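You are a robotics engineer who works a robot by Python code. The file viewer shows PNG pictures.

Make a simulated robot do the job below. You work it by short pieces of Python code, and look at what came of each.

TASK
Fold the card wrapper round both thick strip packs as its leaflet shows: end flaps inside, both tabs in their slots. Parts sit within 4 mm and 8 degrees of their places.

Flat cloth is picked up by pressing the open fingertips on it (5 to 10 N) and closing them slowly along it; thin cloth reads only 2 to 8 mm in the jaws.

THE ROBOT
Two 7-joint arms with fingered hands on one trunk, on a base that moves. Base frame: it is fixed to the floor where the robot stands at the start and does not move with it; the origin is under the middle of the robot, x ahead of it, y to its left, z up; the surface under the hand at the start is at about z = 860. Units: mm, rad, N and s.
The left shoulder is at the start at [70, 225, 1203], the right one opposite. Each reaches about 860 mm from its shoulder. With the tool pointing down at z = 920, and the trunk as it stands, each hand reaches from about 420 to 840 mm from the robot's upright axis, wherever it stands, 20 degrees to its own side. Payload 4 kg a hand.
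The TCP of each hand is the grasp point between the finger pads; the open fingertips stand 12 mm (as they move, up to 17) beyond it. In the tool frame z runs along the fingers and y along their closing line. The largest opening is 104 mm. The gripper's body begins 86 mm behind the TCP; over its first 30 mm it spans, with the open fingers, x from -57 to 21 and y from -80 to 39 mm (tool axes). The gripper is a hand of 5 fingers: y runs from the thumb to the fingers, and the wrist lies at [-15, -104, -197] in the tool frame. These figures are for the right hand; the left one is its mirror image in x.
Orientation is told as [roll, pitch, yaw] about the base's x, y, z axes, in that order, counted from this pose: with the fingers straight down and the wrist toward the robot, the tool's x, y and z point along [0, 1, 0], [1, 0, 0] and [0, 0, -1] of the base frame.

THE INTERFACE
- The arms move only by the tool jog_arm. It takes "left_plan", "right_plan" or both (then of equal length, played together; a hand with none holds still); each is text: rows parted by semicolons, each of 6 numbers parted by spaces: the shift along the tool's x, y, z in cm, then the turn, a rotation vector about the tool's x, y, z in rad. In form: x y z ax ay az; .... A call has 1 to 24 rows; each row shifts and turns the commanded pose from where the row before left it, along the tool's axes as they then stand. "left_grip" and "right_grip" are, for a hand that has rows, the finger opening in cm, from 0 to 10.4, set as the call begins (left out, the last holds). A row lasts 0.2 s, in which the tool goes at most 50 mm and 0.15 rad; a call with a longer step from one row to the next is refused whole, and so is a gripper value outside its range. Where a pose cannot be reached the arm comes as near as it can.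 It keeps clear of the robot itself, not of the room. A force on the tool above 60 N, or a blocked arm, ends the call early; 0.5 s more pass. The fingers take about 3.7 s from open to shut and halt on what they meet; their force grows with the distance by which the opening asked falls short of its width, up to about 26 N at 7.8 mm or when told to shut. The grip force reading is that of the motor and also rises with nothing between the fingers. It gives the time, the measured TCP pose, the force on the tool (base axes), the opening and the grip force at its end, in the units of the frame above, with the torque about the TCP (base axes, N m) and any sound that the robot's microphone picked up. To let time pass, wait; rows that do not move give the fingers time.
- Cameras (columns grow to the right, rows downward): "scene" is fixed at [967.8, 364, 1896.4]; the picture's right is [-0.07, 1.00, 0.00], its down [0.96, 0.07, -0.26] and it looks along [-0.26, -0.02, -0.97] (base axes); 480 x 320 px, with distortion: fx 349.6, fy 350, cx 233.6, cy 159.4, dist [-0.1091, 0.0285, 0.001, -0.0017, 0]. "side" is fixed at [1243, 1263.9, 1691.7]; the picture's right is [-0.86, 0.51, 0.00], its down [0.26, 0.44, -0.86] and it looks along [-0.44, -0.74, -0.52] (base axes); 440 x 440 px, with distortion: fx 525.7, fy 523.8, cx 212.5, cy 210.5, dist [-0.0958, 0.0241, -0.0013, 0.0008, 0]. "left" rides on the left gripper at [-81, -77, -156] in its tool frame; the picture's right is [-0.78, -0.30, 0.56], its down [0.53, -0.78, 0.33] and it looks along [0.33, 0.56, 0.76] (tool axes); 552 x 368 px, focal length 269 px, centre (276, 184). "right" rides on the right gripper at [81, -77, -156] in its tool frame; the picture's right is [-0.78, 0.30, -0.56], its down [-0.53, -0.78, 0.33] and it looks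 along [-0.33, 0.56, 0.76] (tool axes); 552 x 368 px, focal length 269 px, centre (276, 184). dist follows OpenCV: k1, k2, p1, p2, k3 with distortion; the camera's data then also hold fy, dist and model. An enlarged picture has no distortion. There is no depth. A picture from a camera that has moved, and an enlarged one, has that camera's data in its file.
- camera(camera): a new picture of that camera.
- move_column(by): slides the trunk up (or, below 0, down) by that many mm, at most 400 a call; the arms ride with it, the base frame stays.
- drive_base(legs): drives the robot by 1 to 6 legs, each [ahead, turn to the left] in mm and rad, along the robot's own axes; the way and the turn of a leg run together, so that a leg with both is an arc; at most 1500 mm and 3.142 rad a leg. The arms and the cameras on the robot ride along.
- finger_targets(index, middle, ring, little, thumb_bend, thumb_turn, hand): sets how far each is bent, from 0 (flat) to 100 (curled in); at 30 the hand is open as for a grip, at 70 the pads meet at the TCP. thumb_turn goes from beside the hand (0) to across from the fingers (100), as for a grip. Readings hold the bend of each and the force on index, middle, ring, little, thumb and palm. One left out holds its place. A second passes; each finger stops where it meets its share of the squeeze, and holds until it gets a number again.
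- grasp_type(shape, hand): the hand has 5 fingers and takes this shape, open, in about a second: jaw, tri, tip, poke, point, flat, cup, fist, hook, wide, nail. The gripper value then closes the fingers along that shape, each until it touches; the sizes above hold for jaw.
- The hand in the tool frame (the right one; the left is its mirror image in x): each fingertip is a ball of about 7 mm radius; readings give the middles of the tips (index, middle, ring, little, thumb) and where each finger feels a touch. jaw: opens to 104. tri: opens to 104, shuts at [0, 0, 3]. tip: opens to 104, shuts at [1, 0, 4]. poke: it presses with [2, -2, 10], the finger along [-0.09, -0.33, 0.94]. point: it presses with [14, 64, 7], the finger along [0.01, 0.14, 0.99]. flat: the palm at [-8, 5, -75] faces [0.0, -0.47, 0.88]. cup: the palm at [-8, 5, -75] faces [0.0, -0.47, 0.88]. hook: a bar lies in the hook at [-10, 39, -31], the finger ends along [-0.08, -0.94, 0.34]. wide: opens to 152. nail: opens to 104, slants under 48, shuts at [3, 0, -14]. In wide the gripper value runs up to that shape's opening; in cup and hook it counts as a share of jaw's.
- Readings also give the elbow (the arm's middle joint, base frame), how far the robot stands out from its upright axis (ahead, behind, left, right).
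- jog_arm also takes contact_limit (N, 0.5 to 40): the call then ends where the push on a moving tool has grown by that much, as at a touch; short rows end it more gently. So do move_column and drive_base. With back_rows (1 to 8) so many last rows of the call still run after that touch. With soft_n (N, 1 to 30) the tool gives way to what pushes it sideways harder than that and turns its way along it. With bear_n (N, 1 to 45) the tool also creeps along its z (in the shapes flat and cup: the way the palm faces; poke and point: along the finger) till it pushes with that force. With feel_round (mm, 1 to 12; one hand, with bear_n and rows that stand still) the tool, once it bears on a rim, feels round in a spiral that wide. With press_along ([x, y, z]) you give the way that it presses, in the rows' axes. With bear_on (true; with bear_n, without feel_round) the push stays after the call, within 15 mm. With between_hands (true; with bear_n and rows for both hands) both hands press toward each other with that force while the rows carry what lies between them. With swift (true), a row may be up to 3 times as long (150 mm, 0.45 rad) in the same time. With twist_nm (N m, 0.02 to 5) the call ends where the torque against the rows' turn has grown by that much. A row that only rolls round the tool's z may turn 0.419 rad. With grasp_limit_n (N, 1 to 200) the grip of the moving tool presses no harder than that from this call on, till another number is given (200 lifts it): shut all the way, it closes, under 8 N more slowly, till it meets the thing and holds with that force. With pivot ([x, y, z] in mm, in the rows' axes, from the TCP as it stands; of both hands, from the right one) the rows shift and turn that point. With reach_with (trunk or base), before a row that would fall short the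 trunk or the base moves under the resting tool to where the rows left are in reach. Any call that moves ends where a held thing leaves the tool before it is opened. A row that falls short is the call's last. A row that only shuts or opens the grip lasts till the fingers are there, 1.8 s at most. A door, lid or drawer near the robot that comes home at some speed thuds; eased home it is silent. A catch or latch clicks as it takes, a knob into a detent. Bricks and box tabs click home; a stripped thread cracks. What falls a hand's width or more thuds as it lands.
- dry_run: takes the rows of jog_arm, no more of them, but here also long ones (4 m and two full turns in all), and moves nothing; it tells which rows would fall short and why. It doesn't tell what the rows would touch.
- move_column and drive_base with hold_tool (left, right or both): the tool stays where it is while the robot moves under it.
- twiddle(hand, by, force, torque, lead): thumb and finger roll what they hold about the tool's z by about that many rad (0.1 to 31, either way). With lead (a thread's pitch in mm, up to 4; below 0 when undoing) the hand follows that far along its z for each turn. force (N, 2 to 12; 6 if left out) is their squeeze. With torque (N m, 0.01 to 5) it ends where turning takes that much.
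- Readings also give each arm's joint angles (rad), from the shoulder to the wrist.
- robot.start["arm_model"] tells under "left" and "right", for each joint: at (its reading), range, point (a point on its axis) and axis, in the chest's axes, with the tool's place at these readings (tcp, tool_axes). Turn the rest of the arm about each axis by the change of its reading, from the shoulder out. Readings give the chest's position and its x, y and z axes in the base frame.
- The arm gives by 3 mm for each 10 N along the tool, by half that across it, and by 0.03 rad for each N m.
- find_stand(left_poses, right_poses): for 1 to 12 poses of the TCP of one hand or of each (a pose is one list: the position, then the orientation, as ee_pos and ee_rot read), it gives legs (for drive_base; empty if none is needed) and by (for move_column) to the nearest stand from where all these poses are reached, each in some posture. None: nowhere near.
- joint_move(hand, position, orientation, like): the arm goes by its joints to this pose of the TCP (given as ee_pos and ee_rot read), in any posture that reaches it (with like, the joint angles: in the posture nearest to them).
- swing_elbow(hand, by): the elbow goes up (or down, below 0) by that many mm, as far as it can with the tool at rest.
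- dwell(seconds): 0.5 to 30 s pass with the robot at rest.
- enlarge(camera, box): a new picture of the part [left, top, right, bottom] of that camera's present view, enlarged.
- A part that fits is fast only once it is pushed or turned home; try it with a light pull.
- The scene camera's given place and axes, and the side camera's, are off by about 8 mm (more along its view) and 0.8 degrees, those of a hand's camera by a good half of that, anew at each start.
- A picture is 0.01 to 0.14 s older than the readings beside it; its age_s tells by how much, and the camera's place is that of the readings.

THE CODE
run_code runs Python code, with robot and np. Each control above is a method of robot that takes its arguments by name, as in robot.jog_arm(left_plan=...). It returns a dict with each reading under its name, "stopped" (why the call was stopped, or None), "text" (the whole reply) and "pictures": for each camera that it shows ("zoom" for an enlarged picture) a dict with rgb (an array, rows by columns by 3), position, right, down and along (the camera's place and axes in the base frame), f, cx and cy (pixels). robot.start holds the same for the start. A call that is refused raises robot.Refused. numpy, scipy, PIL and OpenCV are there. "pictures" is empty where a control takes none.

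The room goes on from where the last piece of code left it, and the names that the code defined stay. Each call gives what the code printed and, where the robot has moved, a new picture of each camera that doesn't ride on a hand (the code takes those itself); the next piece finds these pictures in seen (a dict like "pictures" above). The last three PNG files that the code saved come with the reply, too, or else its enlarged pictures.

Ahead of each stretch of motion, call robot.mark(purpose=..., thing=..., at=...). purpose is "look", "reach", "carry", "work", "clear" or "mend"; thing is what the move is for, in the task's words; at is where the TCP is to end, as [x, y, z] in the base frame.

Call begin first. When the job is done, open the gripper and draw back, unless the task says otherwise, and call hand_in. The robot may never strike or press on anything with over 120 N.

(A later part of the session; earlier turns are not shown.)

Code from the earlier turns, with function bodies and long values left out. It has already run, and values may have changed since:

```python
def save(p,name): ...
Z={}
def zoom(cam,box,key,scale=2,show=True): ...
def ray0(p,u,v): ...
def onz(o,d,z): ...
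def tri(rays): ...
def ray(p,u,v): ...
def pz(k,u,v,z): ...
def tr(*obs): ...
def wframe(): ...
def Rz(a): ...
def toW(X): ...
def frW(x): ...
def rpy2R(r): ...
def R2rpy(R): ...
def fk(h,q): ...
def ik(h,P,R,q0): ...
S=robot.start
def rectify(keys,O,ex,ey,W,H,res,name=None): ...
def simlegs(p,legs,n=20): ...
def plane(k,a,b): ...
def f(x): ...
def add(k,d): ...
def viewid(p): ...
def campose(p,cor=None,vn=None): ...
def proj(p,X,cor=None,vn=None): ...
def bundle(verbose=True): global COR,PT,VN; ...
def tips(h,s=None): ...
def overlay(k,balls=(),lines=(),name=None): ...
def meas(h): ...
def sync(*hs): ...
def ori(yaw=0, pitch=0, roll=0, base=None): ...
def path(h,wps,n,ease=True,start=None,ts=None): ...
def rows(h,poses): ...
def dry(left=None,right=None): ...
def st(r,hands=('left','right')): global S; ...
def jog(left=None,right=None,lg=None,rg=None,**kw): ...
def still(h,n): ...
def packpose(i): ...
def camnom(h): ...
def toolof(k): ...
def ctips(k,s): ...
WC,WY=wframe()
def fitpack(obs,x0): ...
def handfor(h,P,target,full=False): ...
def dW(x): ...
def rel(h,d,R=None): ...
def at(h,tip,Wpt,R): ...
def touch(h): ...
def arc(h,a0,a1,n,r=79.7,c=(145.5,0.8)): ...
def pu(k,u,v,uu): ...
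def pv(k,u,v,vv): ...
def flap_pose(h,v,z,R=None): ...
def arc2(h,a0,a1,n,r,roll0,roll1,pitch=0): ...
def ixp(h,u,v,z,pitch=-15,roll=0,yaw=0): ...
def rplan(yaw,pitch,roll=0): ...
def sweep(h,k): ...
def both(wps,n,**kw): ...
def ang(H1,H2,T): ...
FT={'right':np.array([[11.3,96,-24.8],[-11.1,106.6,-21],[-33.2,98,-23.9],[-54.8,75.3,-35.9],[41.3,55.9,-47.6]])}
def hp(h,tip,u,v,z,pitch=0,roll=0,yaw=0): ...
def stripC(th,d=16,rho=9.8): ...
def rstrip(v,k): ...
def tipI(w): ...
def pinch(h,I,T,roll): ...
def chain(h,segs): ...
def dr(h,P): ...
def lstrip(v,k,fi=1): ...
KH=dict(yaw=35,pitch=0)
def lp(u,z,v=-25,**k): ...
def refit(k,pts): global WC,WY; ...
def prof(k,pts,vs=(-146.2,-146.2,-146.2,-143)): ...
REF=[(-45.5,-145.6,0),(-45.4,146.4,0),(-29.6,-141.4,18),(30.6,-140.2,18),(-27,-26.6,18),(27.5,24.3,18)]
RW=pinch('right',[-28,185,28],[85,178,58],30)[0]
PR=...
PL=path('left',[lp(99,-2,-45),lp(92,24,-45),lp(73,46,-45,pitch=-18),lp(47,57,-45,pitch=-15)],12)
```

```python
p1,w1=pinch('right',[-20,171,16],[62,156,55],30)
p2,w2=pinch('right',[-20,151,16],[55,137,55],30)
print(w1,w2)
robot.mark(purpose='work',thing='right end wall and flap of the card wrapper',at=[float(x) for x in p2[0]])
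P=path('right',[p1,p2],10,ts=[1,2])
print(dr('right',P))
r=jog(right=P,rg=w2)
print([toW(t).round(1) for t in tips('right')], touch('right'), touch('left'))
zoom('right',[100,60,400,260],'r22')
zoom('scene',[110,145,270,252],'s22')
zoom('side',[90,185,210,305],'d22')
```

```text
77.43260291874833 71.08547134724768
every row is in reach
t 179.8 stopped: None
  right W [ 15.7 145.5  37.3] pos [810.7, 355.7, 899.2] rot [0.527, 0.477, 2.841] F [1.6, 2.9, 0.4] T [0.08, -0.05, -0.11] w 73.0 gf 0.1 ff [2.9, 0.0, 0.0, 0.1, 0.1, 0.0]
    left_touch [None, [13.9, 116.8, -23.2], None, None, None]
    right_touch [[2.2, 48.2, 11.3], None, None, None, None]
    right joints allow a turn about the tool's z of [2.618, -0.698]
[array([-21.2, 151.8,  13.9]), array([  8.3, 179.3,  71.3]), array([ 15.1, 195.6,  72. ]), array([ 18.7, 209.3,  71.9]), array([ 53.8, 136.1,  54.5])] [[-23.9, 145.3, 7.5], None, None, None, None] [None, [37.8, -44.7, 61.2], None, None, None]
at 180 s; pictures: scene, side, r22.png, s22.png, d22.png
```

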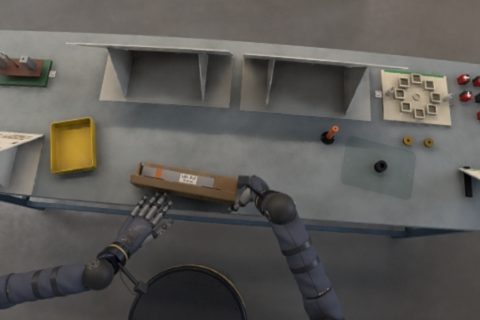

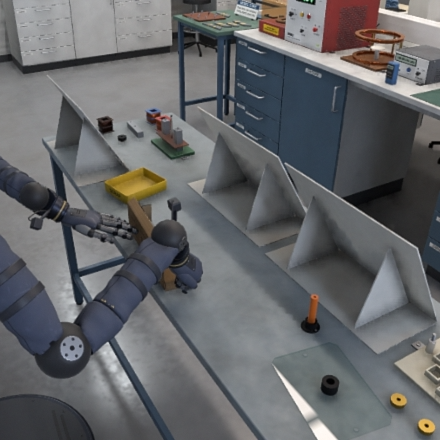

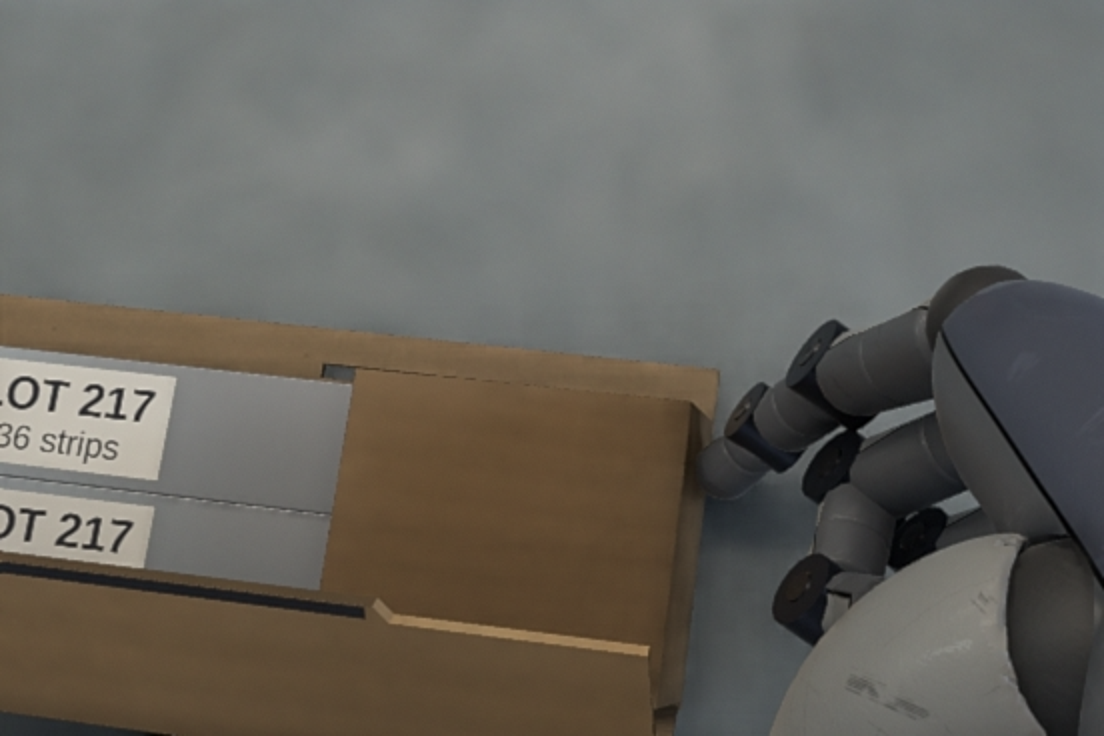

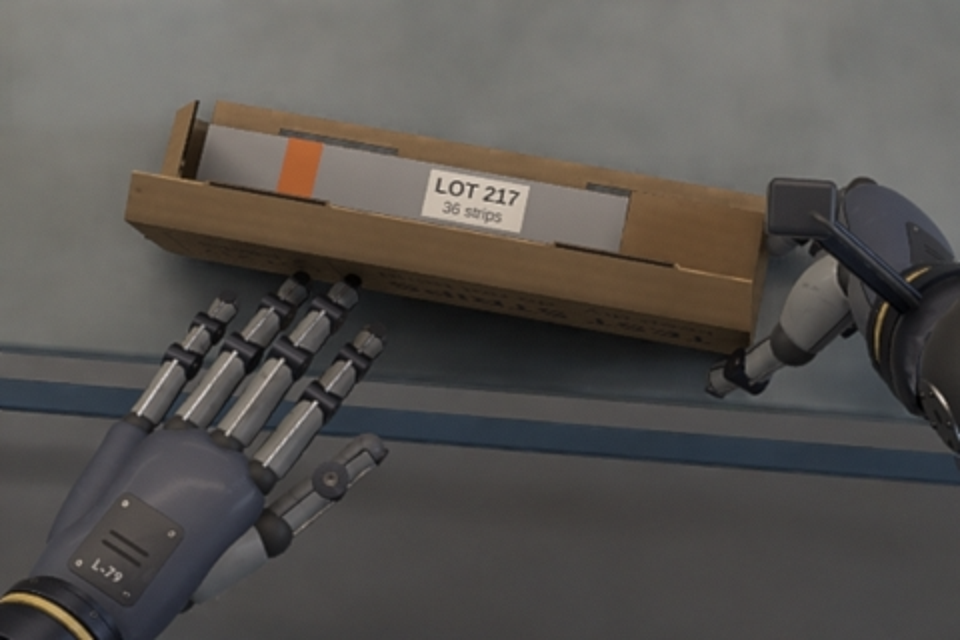

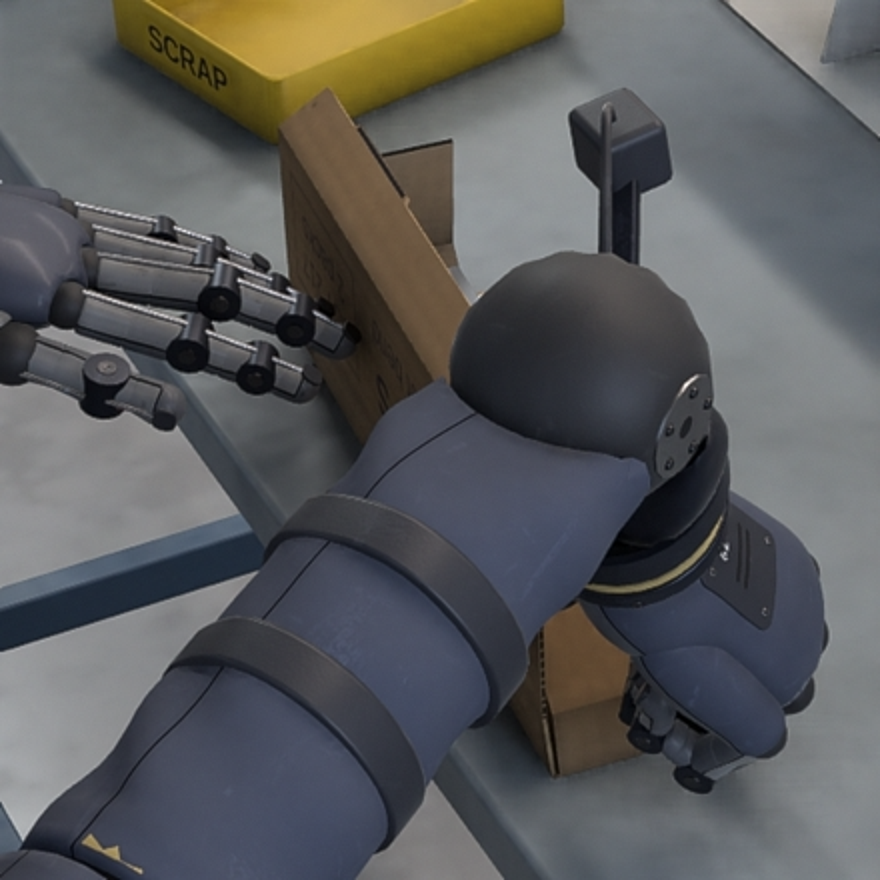

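```python
print(REF)
print('flap tip',pu('r22',355,368,-26.7),pu('s22',630,197,-26.7))
try: print(tr(('r22',355,368),('s22',630,197)))
except Exception as e: print(e)
print('hinge2',pu('r22',693,402,-33))
print('base corner',toW(pz('r22',718,371,861.9)),toW(pz('s22',215,102,861.9)),toW(pz('s22',208,124,879.9)),toW(pz('s22',430,169,879.9)))
```

```text
[(-45.5, -145.6, 0), (-45.4, 146.4, 0), (-29.6, -141.4, 18), (30.6, -140.2, 18), (-27, -26.6, 18), (27.5, 24.3, 18)]
flap tip [-26.7  79.4  56.3] [-26.7  75.4  33.9]
(array([761.6, 292.1, 911.1]), [np.float64(2.173086069669466), np.float64(2.173086069669344)])
hinge2 [-33.  142.5  27.1]
base corner [-46.8 146.8   0. ] [ -44.5 -146.6    0. ] [ -29.  -141.8   18. ] [-26.1 -27.1  18. ]
at 180 s; pictures: none, as the robot has not moved
```

```python
wp=[ixp('left',74,110,60,yaw=38),ixp('left',58,178,52,yaw=56),ixp('left',10,186,42,yaw=68),ixp('left',-20,170,38,yaw=72)]
P=path('left',wp,16)
print(dr('left',P))
for p,R in P: print([toW(p+R@np.array(t)).round(0).tolist() for t in FT['left']])
P2=path('left',[ixp('left',-20,140,38,yaw=72),ixp('left',-20,137,31,yaw=72)],6,start=P[-1])
print(dr('left',P+P2))
for p,R in P2: print([toW(p+R@np.array(t)).round(0).tolist() for t in FT['left']])
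```

```text
every row is in reach
[[68.0, -37.0, 58.0], [49.0, -53.0, 58.0], [48.0, -77.0, 58.0], [63.0, -106.0, 64.0], [120.0, -26.0, 70.0]]
[[70.0, -47.0, 59.0], [50.0, -63.0, 58.0], [49.0, -87.0, 59.0], [63.0, -117.0, 64.0], [123.0, -39.0, 71.0]]
[[72.0, -61.0, 60.0], [51.0, -75.0, 59.0], [49.0, -99.0, 59.0], [61.0, -130.0, 65.0], [125.0, -55.0, 71.0]]
[[73.0, -76.0, 60.0], [52.0, -89.0, 59.0], [48.0, -113.0, 59.0], [59.0, -144.0, 65.0], [127.0, -73.0, 71.0]]
[[74.0, -92.0, 60.0], [52.0, -105.0, 59.0], [47.0, -128.0, 60.0], [55.0, -160.0, 65.0], [127.0, -93.0, 72.0]]
[[74.0, -110.0, 60.0], [51.0, -121.0, 59.0], [45.0, -144.0, 60.0], [51.0, -176.0, 65.0], [128.0, -114.0, 72.0]]
[[74.0, -130.0, 59.0], [50.0, -139.0, 58.0], [42.0, -162.0, 59.0], [46.0, -194.0, 65.0], [127.0, -138.0, 71.0]]
[[71.0, -153.0, 57.0], [47.0, -160.0, 56.0], [37.0, -181.0, 57.0], [38.0, -214.0, 62.0], [123.0, -165.0, 69.0]]
[[65.0, -171.0, 54.0], [40.0, -176.0, 53.0], [29.0, -196.0, 54.0], [27.0, -229.0, 60.0], [116.0, -188.0, 66.0]]
[[56.0, -178.0, 52.0], [31.0, -181.0, 51.0], [18.0, -201.0, 51.0], [14.0, -234.0, 57.0], [106.0, -199.0, 63.0]]
[[42.0, -182.0, 48.0], [17.0, -183.0, 47.0], [2.0, -202.0, 48.0], [-5.0, -234.0, 54.0], [90.0, -206.0, 60.0]]
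[[25.0, -185.0, 45.0], [-1.0, -184.0, 44.0], [-17.0, -202.0, 44.0], [-25.0, -234.0, 50.0], [71.0, -212.0, 56.0]]
[[10.0, -186.0, 42.0], [-15.0, -184.0, 41.0], [-32.0, -201.0, 42.0], [-42.0, -232.0, 47.0], [55.0, -216.0, 54.0]]
[[-2.0, -183.0, 40.0], [-27.0, -180.0, 39.0], [-44.0, -197.0, 40.0], [-56.0, -228.0, 46.0], [42.0, -214.0, 52.0]]
[[-12.0, -176.0, 39.0], [-37.0, -173.0, 38.0], [-55.0, -189.0, 39.0], [-67.0, -219.0, 44.0], [31.0, -209.0, 51.0]]
[[-20.0, -170.0, 38.0], [-45.0, -166.0, 37.0], [-63.0, -182.0, 38.0], [-76.0, -212.0, 43.0], [22.0, -203.0, 50.0]]
every row is in reach
[[-20.0, -164.0, 38.0], [-45.0, -160.0, 37.0], [-63.0, -176.0, 38.0], [-76.0, -206.0, 43.0], [22.0, -197.0, 50.0]]
[[-20.0, -156.0, 38.0], [-45.0, -152.0, 37.0], [-63.0, -168.0, 38.0], [-76.0, -198.0, 43.0], [22.0, -189.0, 50.0]]
[[-20.0, -148.0, 38.0], [-45.0, -144.0, 37.0], [-63.0, -160.0, 38.0], [-76.0, -190.0, 43.0], [22.0, -181.0, 50.0]]
[[-20.0, -142.0, 38.0], [-45.0, -138.0, 37.0], [-63.0, -154.0, 38.0], [-76.0, -184.0, 43.0], [22.0, -175.0, 50.0]]
[[-20.0, -138.0, 36.0], [-45.0, -135.0, 35.0], [-63.0, -150.0, 36.0], [-76.0, -181.0, 41.0], [22.0, -172.0, 48.0]]
[[-20.0, -137.0, 31.0], [-45.0, -133.0, 30.0], [-63.0, -149.0, 31.0], [-76.0, -179.0, 36.0], [22.0, -170.0, 43.0]]
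at 180 s; pictures: scene, side
```

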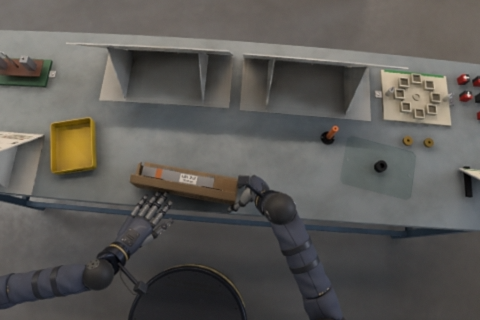

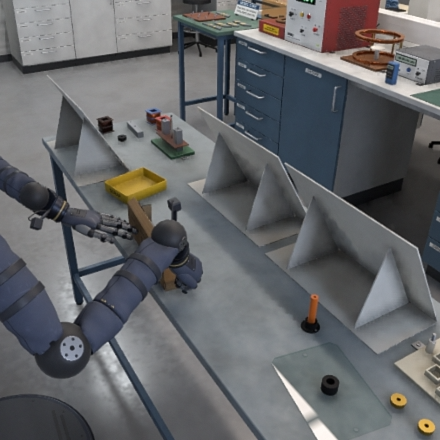

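```python
wp=[ixp('left',88,105,60,yaw=38),ixp('left',66,180,52,yaw=56),ixp('left',12,187,42,yaw=68),ixp('left',-19,170,38,yaw=72),ixp('left',-19,141,38,yaw=72),ixp('left',-19,138,33,yaw=72)]
P=path('left',wp,22,ts=[6,11,14.5,17.5,22,23.5])
print(dr('left',P))
robot.mark(purpose='work',thing='left end flap of the card wrapper',at=[float(x) for x in wp[-1][0]])
r=jog(left=P)
print([toW(t).round(1) for t in tips('left')], touch('right'), touch('left'), S['right_finger forces'])
zoom('scene',[110,145,270,252],'s23')
zoom('side',[90,185,210,305],'d23')
zoom('left',[0,0,552,368],'l23')
```

```text
every row is in reach
t 185.9 stopped: None
  left W [  -3.4 -224.3  -17. ] pos [750.1, -9.6, 844.9] rot [-0.002, -0.259, 1.771] F [-1.1, -0.4, 1.2] T [0.13, 0.0, 0.01] w 0.3 gf 0.1 ff [1.1, 0.1, 0.0, 0.1, 0.0, 0.0]
    left_touch [[-12.5, 98.6, -19.9], None, None, None, None]
    right_touch [[2.2, 40.9, 12.5], None, None, None, [5.7, -37.9, -21.4]]
    left joints allow a turn about the tool's z of [4.538, -3.84]
[array([ -19.2, -137.7,   33.2]), array([ -44. , -134.9,   28.3]), array([ -60.6, -149.4,   30.2]), array([ -75.1, -179.6,   37.4]), array([  21.9, -171.3,   42.9])] [[-15.9, 143.8, 8.9], None, None, None, [41.7, 147.4, 72.5]] [[-19.3, -134.6, 27.5], None, None, None, None] [2.6, 0.1, 0.1, 0.0, 1.1, 0.0]
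at 187 s; pictures: scene, side, s23.png, d23.png, l23.png
```

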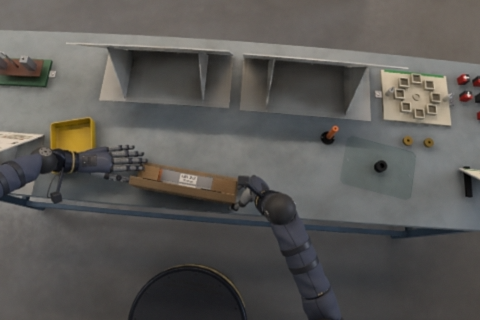

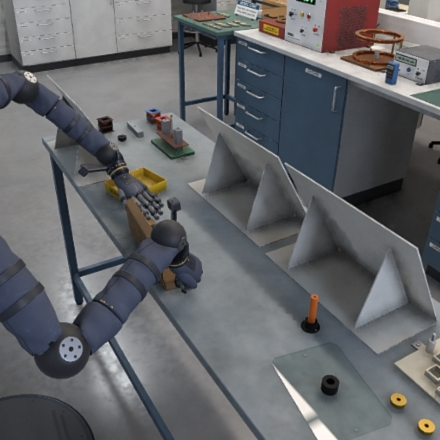

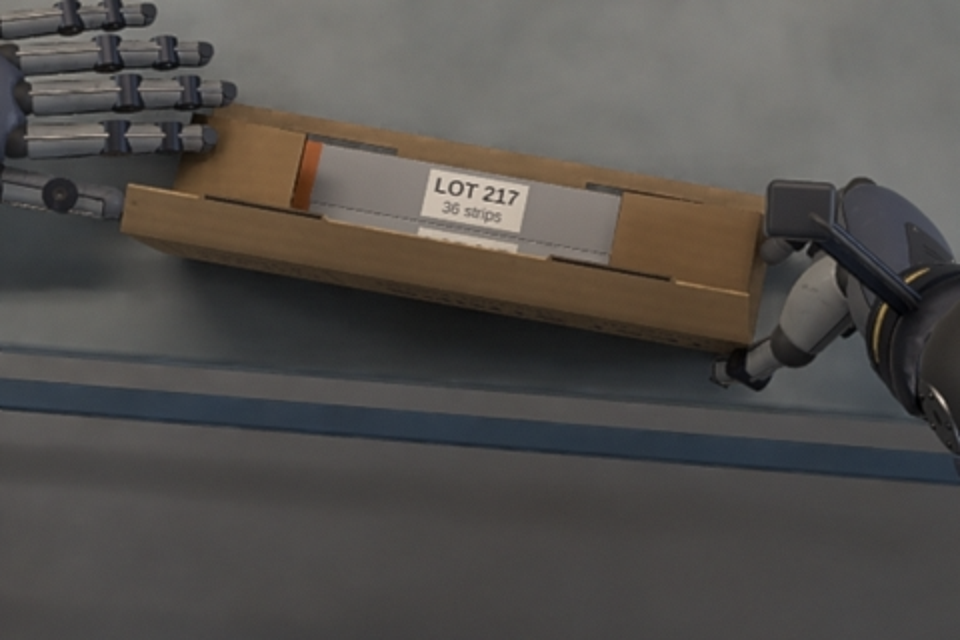

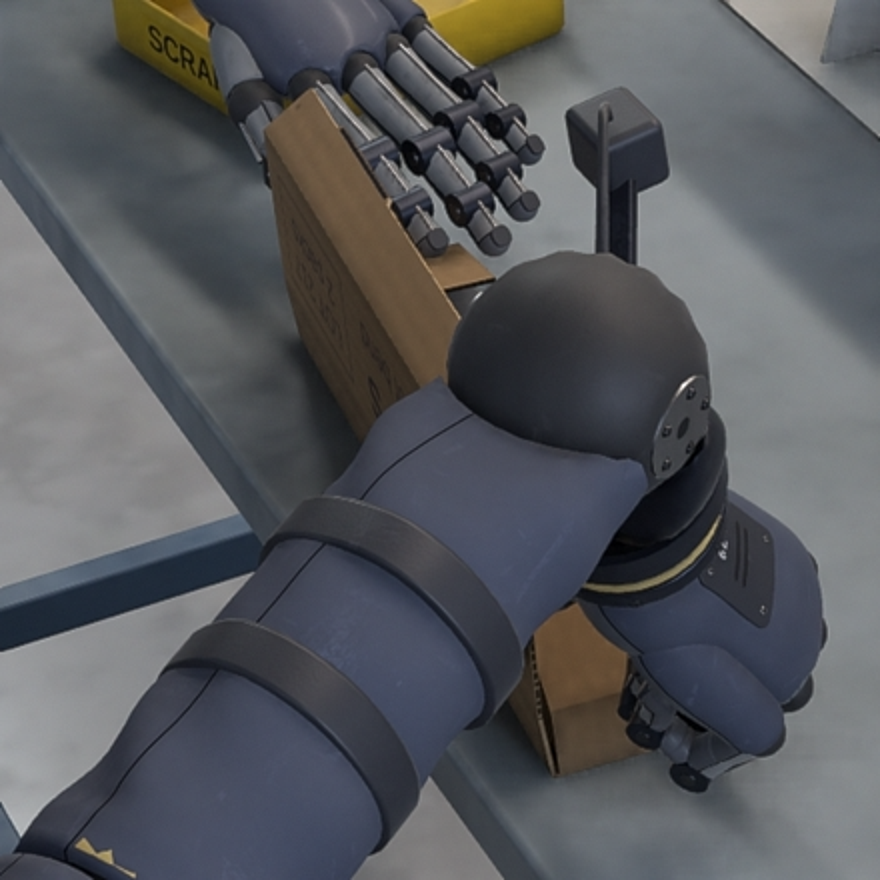

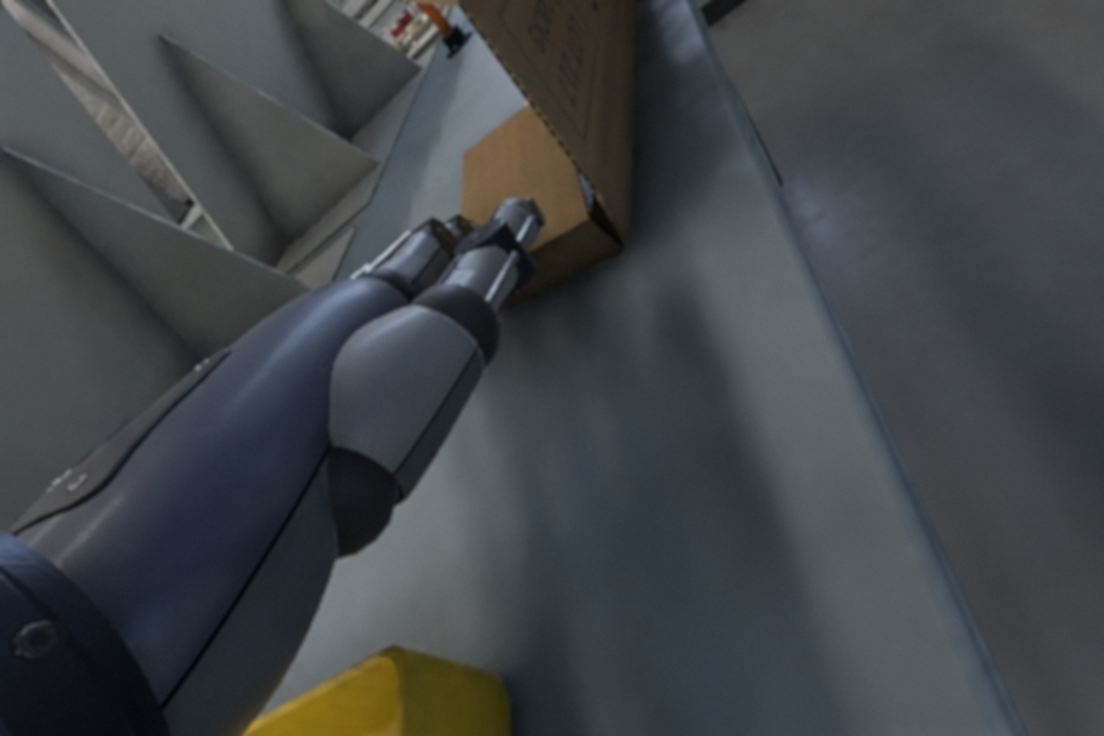

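```python
p3,w3=pinch('right',[-20,150.5,17],[24,132,56],30)
p4,w4=pinch('right',[-24,151,16],[6,131,52],30)
print(w3,w4)
PR=path('right',[p3],5,ease=False)
PL=path('left',[ixp('left',-19,135,28,yaw=72)],2,ease=False); PL=PL+[PL[-1]]*3
print(dr('right',PR+path('right',[p4],4,start=p3)))
robot.mark(purpose='work',thing='lid of the card wrapper, over the end flaps',at=[float(x) for x in p4[0]])
r=jog(left=PL,right=PR,rg=w3)
print([toW(t).round(1) for t in tips('right')], touch('right'), touch('left'))
zoom('scene',[110,145,270,252],'s24')
zoom('left',[150,0,420,180],'l24')
zoom('right',[0,0,552,368],'r24')
```

```text
47.038056426204754 36.35095681142799
every row is in reach
t 188.5 stopped: None
  left W [  -2.8 -222.3  -21. ] pos [750.9, -7.7, 840.9] rot [-0.001, -0.263, 1.771] F [-0.2, -0.1, 1.8] T [0.16, 0.02, 0.04] w 0.3 gf 0.1 ff [1.9, 0.0, 0.0, 0.0, 0.1, 0.0]
  right W [  3.3 145.1  39. ] pos [798.3, 356.7, 900.9] rot [0.529, 0.685, 2.638] F [4.0, 2.9, 1.6] T [0.08, 0.11, 0.07] w 41.8 gf 0.8 ff [2.4, 0.1, 0.1, 0.1, 3.6, 0.0]
    left_touch [[-10.8, 95.9, -18.3], None, None, None, None]
    right_touch [[3.2, 28.0, 11.9], None, None, None, [-1.1, -26.5, 1.7]]
    left joints allow a turn about the tool's z of [4.538, -3.84]
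    right joints allow a turn about the tool's z of [1.92, -0.873]
[array([-14.5, 150.7,  20.4]), array([ -5.5, 184.7,  72.9]), array([  3.5, 200.9,  73.5]), array([ 11.2, 211.5,  74. ]), array([ 28.5, 136.8,  55. ])] [[-15.1, 143.2, 14.6], None, None, None, [23.5, 136.9, 54.2]] [[-19.6, -135.4, 21.6], None, None, None, None]
at 188 s; pictures: scene, side, s24.png, l24.png, r24.png
```

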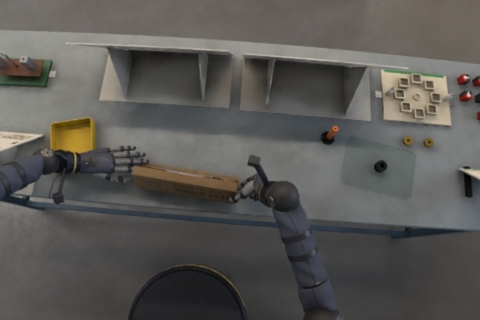

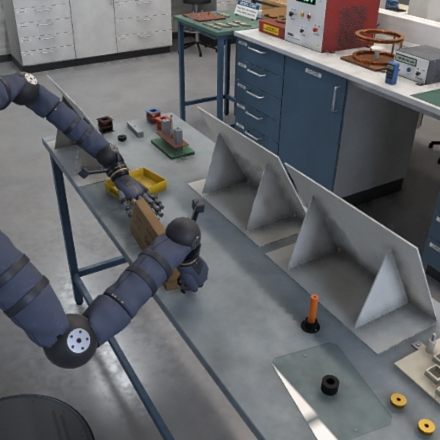

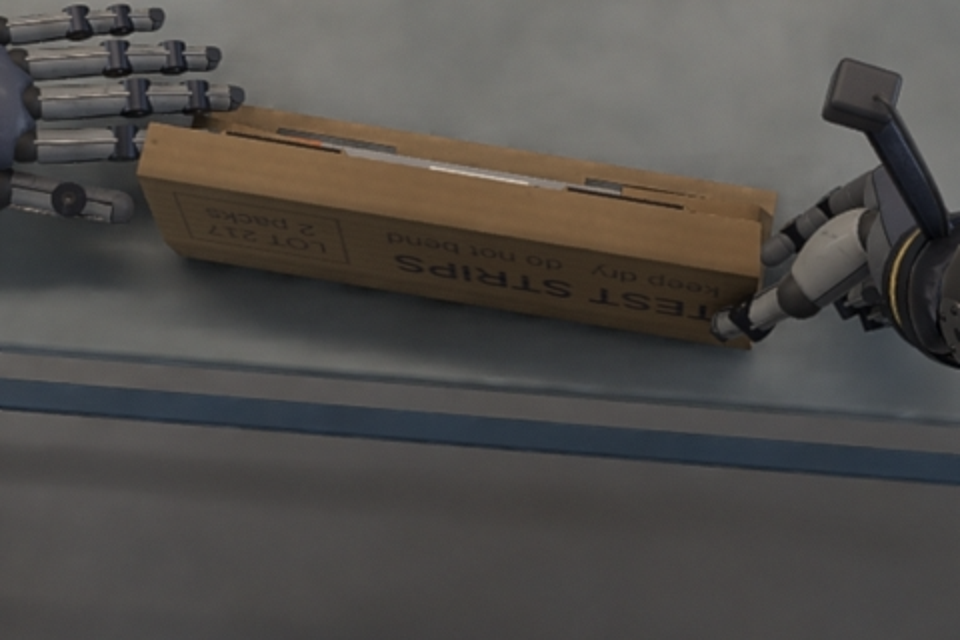

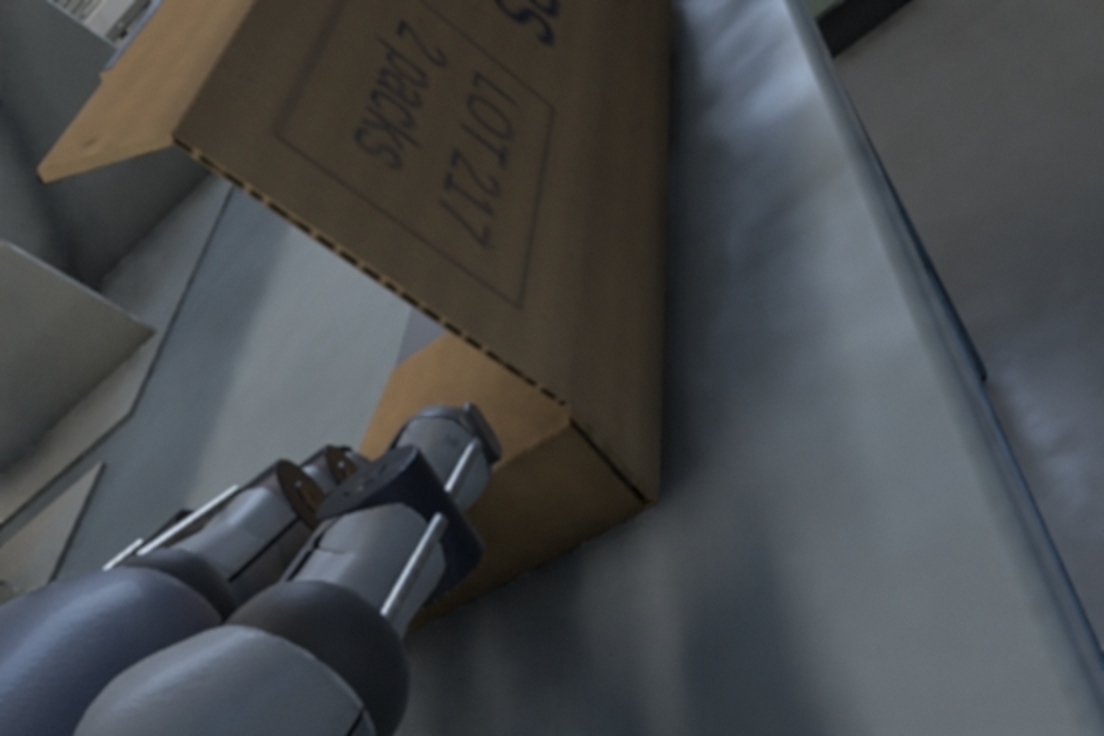

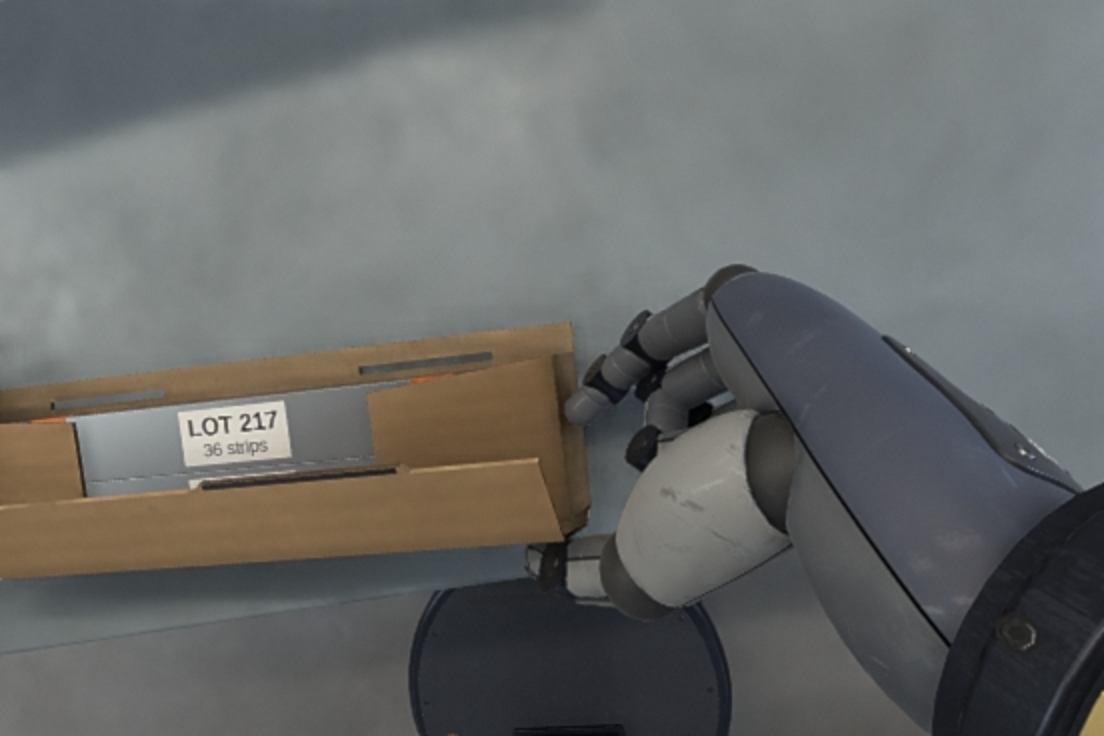

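```python
print('flap',pu('r24',368,394,-28),pu('r24',550,358,-34), 'corner',toW(pz('r24',570,322,861.9)),toW(pz('s24',776,195,861.9)))
p4,w4=pinch('right',[-22,151,15],[3,129,50],30)
PR=path('right',[p4],5,ease=False)
print(w4,dr('right',PR))
r=jog(right=PR,rg=36)
print([toW(t).round(1) for t in tips('right')], touch('right'), touch('left'))
zoom('scene',[110,145,270,252],'s25')
zoom('left',[150,0,420,180],'l25')
zoom('right',[0,0,552,368],'r25')
```

```text
flap [-28.   60.   20.6] [-34.  128.9 -38.3] corner [-49.3 143.9   0. ] [-47.5 145.1   0. ]
33.71148931672466 every row is in reach
t 190.2 stopped: stopped in row 5 (right hand): the held thing left the tool; the commanded pose is now the measured one
  right W [ -5.8 141.2  37.4] pos [788.9, 353.8, 899.3] rot [0.537, 0.8, 2.375] F [4.5, 0.8, 2.2] T [-0.05, 0.03, 0.02] w 38.0 gf 6.1 ff [0.1, 0.0, 0.1, 0.0, 5.0, 0.0]
    left_touch [[-12.3, 94.1, -19.1], None, None, None, None]
    right_touch [None, None, None, None, [-0.6, -21.9, 3.1]]
    right joints allow a turn about the tool's z of [1.92, -1.047]
    stopped in row 5 (right hand) the held thing left the tool; the commanded pose is now the measured one
[array([-18.6, 147.8,  20.6]), array([ -7.8, 190.3,  71.1]), array([  5.3, 201.8,  70.1]), array([ 14.5, 210.6,  69.5]), array([ 12.2, 129.9,  53.9])] [None, None, None, None, [7.4, 129.7, 51.0]] [[-17.4, -137.5, 22.5], None, None, None, None]
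at 190 s; pictures: scene, side, s25.png, l25.png, r25.png
```

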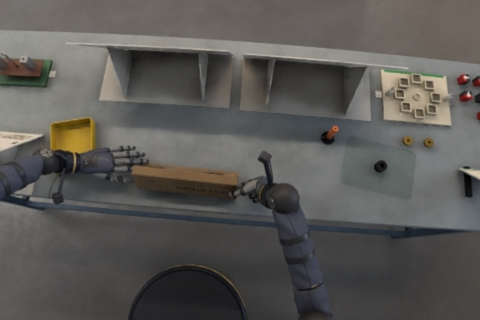

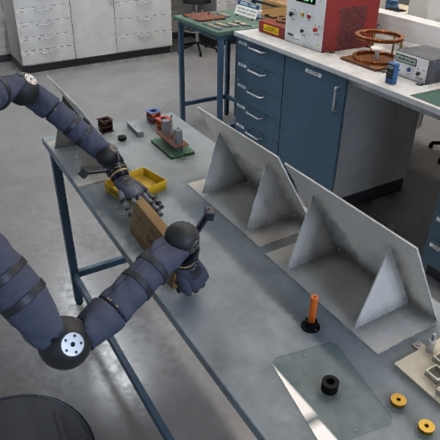

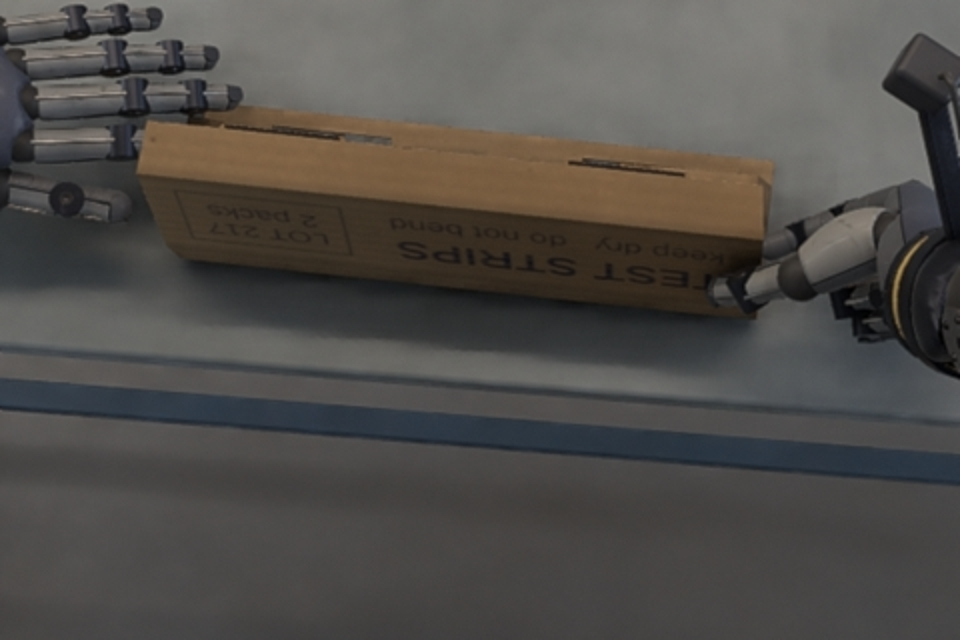

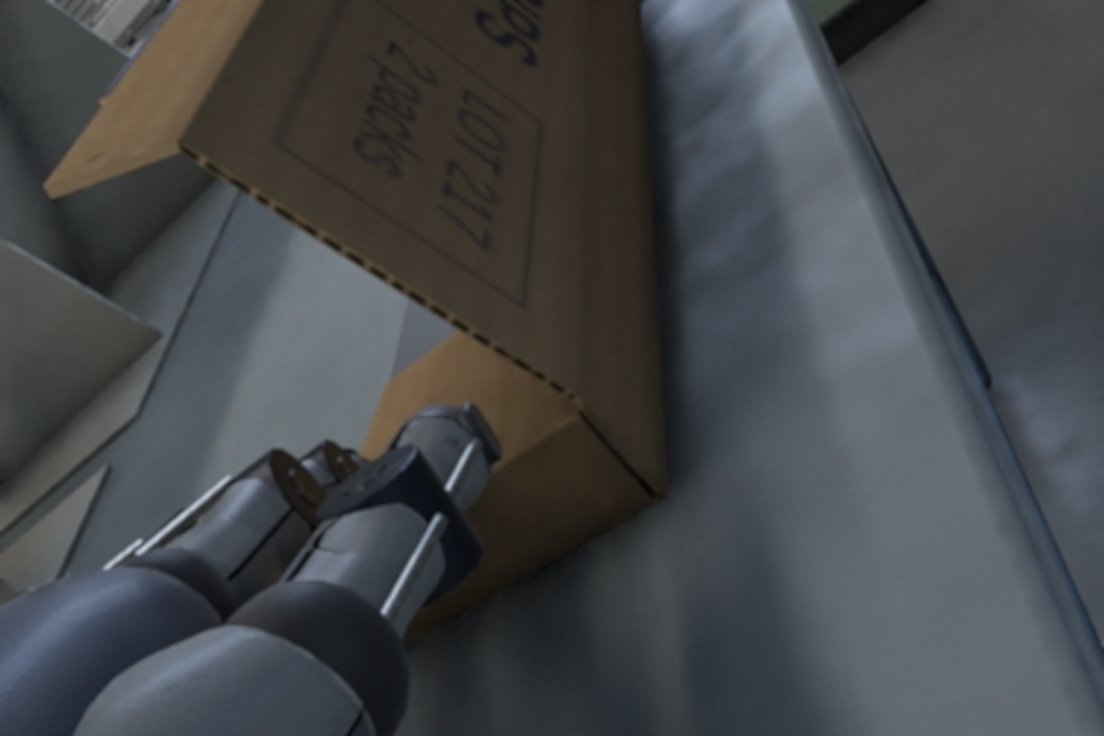

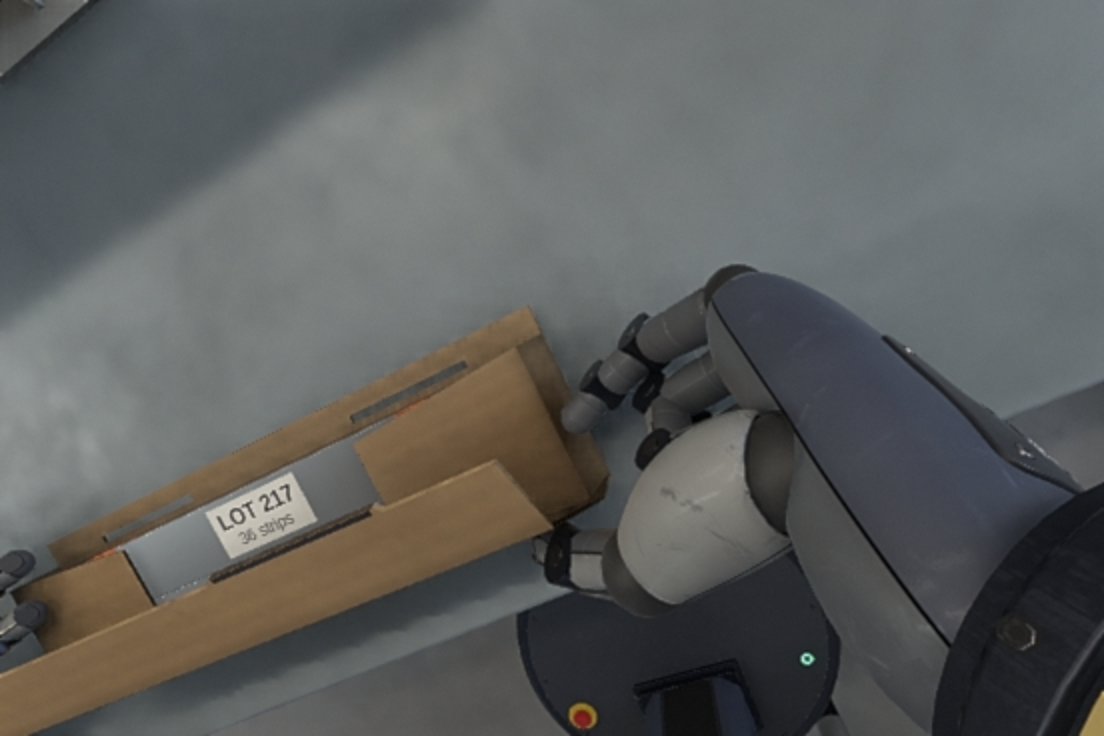

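```python
zoom('scene',[110,145,270,252],'s26',show=False)
zoom('left',[150,0,420,180],'l26')
zoom('right',[0,130,330,350],'r26')
refit('s25',[((215,104),REF[0]),((773,162),REF[1])])
print(WC,np.degrees(WY))
for px in [(660,495),(577,400),(183,148),(48,192)]: print(pv('l25',*px,-146))
print([toW(t).round(1) for t in tips('right')], touch('right'), touch('left'))
print(toW(pz('r25',528,306,861.9)),toW(pz('r25',49,546,861.9)))
r=robot.camera(camera='scene'); print([k for k in r])
```

```text
frame shift [-8.4  0.   0. ] turn 4.14 res [-0.1 -2.2  0.1  2.2]
[770.3 213.9 861.9] -2.32551357732183
[  34.6 -146.    -0.6]
[  33.8 -146.    24.2]
[  12.1 -146.    91. ]
[  -9.3 -146.    99.4]
[array([  0.5, 148.1,  20.6]), array([ 14.4, 189.7,  71.1]), array([ 28.3, 200.3,  70.1]), array([ 38.1, 208.3,  69.5]), array([ 30. , 128.1,  53.9])] [None, None, None, None, [25.2, 128.2, 51.0]] [[-18.9, -136.6, 22.5], None, None, None, None]
[-45.4 144.5   0. ] [ -45.3 -147.8    0. ]
['stopped', 'text', 'taken', 'pictures']
at 190 s; pictures: l26.png, r26.png
```

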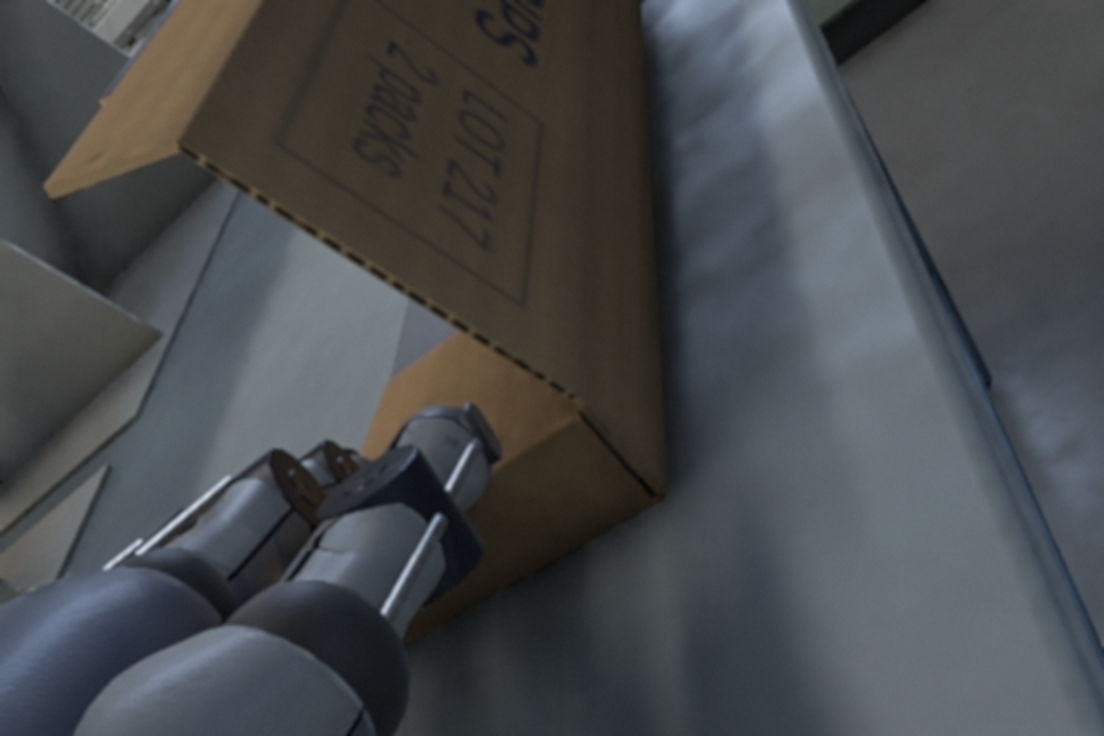

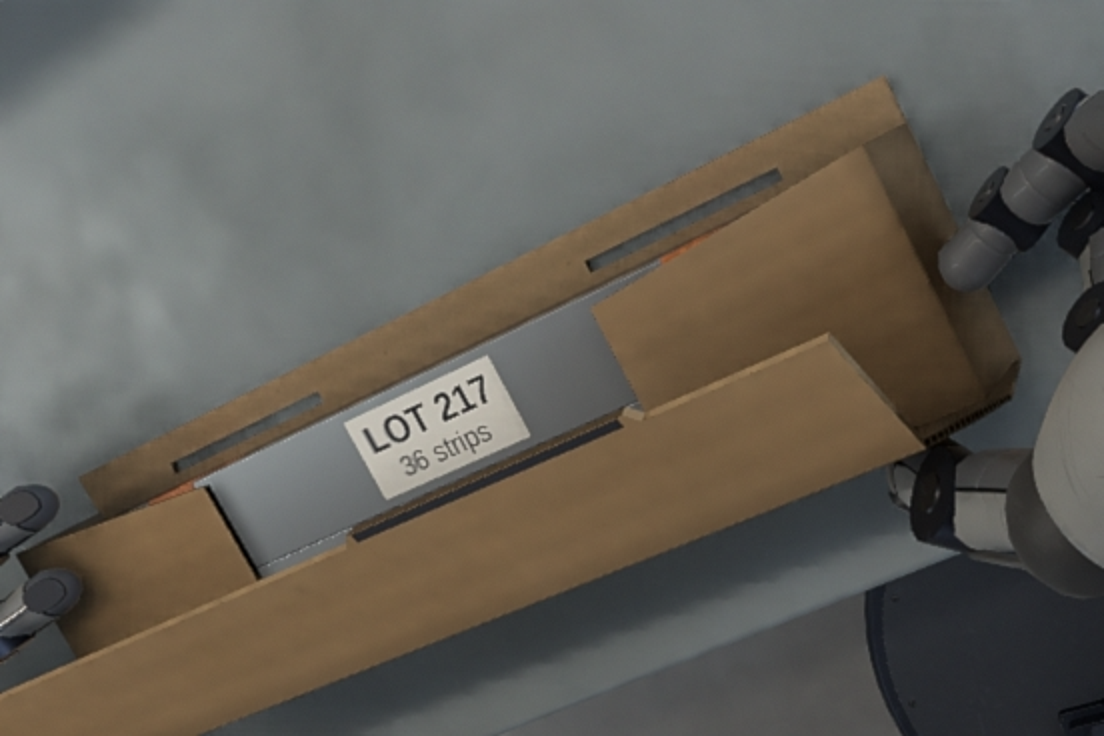

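```python
print('cam',toW(Z['r26']['position']))
print('corners',toW(pz('r26',884,77,861.9)),toW(pz('r26',80,476,861.9)))
print('slots',[toW(pz('r26',*p,861.9)) for p in [(779,168),(783,179),(585,262),(590,272),(319,393),(171,464)]])
for z in (20,25,30,35,40,45,50): print(z,'Rtip',toW(pz('r26',592,308,861.9+z)),'Ltip',toW(pz('r26',207,487,861.9+z)))
print('hinge2',toW(pz('r26',865,148,861.9+22)),toW(pz('r26',905,124,861.9)),toW(pz('r26',18,553,861.9+22)),toW(pz('r26',981,403,861.9+22)))
print('label',toW(pz('r26',487,355,879.9)),toW(pz('r26',344,422,879.9)))
```

```text
cam [-33.  196.6 215.2]
corners [-45.3 144.6   0. ] [ -46.2 -148.1    0. ]
slots [array([-36.5, 109.2,   0. ]), array([-33.5, 108.8,   0. ]), array([-36.7,  46.9,   0. ]), array([-33.7,  46.8,   0. ]), array([-36.5, -51.5,   0. ]), array([ -36.9, -113.5,    0. ])]
20 Rtip [-25.5  55.6  20. ] Ltip [-26.5 -78.9  20. ]
25 Rtip [-25.7  59.   25. ] Ltip [-26.7 -72.2  25. ]
30 Rtip [-26.   62.4  30. ] Ltip [-26.9 -65.5  30. ]
35 Rtip [-26.2  65.7  35. ] Ltip [-27.1 -58.8  35. ]
40 Rtip [-26.5  69.1  40. ] Ltip [-27.4 -52.1  40. ]
45 Rtip [-26.7  72.4  45. ] Ltip [-27.6 -45.4  45. ]
50 Rtip [-26.9  75.8  50. ] Ltip [-27.8 -38.7  50. ]
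hinge2 [-31.8 138.   22. ] [-32.5 144.2   0. ] [ -33.  -150.3   22. ] [ 33.8 135.9  22. ]
label [-26.1  20.6  18. ] [-26.3 -29.2  18. ]
at 190 s; pictures: none, as the robot has not moved
```

```python
sync('left')
def arc(phi,L=53,off=8.2):
    a=np.radians(phi); return 34-L*np.sin(a)+off*np.cos(a), 24.5+L*np.cos(a)+off*np.sin(a)
def lm(phi,L=53,v=-65,pitch=-12,off=8.2): return lp(*arc(phi,L,off),v,pitch=pitch,yaw=24)
wp=[ixp('left',-19,142,37,yaw=68),ixp('left',-12,172,52,yaw=66),ixp('left',30,178,70,yaw=56),ixp('left',70,158,82,yaw=43),lp(42,82,-110,pitch=-12,yaw=30),lm(12,54)]
P=path('left',wp,18,ts=[1.5,4.5,8,11.5,15,18.5])
print(dr('left',P))
for p,R in P[::2]: print([toW(p+R@np.array(t)).round(0).tolist() for t in FT['left']])
P2=path('left',[lm(25),lm(35),lm(45)],6,start=P[-1],ease=False)
robot.mark(purpose='work',thing='lid of the card wrapper',at=[float(x) for x in P2[-1][0]])
r=jog(left=P+P2)
print([toW(t).round(1) for t in tips('left')], touch('right'), touch('left'), S['right_finger forces'])
zoom('scene',[110,145,270,252],'s27')
zoom('right',[0,130,330,350],'r27')
zoom('side',[90,185,210,305],'d27')
```

```text
every row is in reach
[[-19.0, -138.0, 32.0], [-43.0, -133.0, 31.0], [-62.0, -148.0, 31.0], [-75.0, -178.0, 37.0], [23.0, -172.0, 43.0]]
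[[-17.0, -146.0, 40.0], [-42.0, -144.0, 39.0], [-59.0, -161.0, 40.0], [-70.0, -193.0, 45.0], [27.0, -176.0, 52.0]]
[[-13.0, -170.0, 50.0], [-38.0, -169.0, 49.0], [-55.0, -186.0, 50.0], [-65.0, -218.0, 56.0], [32.0, -199.0, 62.0]]
[[9.0, -176.0, 63.0], [-16.0, -178.0, 62.0], [-31.0, -196.0, 63.0], [-37.0, -229.0, 69.0], [57.0, -200.0, 75.0]]
[[47.0, -176.0, 75.0], [23.0, -181.0, 74.0], [11.0, -202.0, 75.0], [10.0, -235.0, 80.0], [99.0, -192.0, 87.0]]
[[70.0, -153.0, 82.0], [47.0, -163.0, 81.0], [39.0, -185.0, 82.0], [43.0, -218.0, 88.0], [123.0, -160.0, 94.0]]
[[66.0, -107.0, 84.0], [44.0, -119.0, 83.0], [40.0, -143.0, 84.0], [49.0, -174.0, 90.0], [119.0, -105.0, 98.0]]
[[59.0, -75.0, 83.0], [39.0, -89.0, 82.0], [37.0, -113.0, 83.0], [48.0, -144.0, 90.0], [112.0, -68.0, 97.0]]
[[53.0, -55.0, 82.0], [33.0, -71.0, 80.0], [32.0, -94.0, 81.0], [46.0, -124.0, 88.0], [106.0, -46.0, 96.0]]
t 195.4 stopped: None
  left W [ 99.6 -94.2  27. ] pos [866.0, 115.7, 888.9] rot [0.003, -0.223, 2.683] F [3.8, -3.3, 2.4] T [0.18, 0.5, 0.06] w 96.1 gf 0.0 ff [0.0, 5.9, 0.0, 0.0, 0.0, 0.0]
    left_touch [None, [13.9, 115.8, -20.5], None, None, None]
    right_touch [[2.7, 27.5, 12.8], None, None, None, [5.0, -20.7, 2.2]]
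    left joints allow a turn about the tool's z of [1.222, -1.222]
[array([ 23.9, -47. ,  72. ]), array([  3.8, -61.9,  71.3]), array([  3.7, -88. ,  72.5]), array([  16.8, -116.8,   79.3]), array([ 75.1, -38.9,  85.1])] [[-2.3, 142.1, 10.4], None, None, None, [19.6, 127.1, 52.1]] [None, [-5.1, -62.9, 72.6], None, None, None] [1.3, 0.0, 0.0, 0.0, 1.3, 0.0]
at 195 s; pictures: scene, side, s27.png, r27.png, d27.png
```

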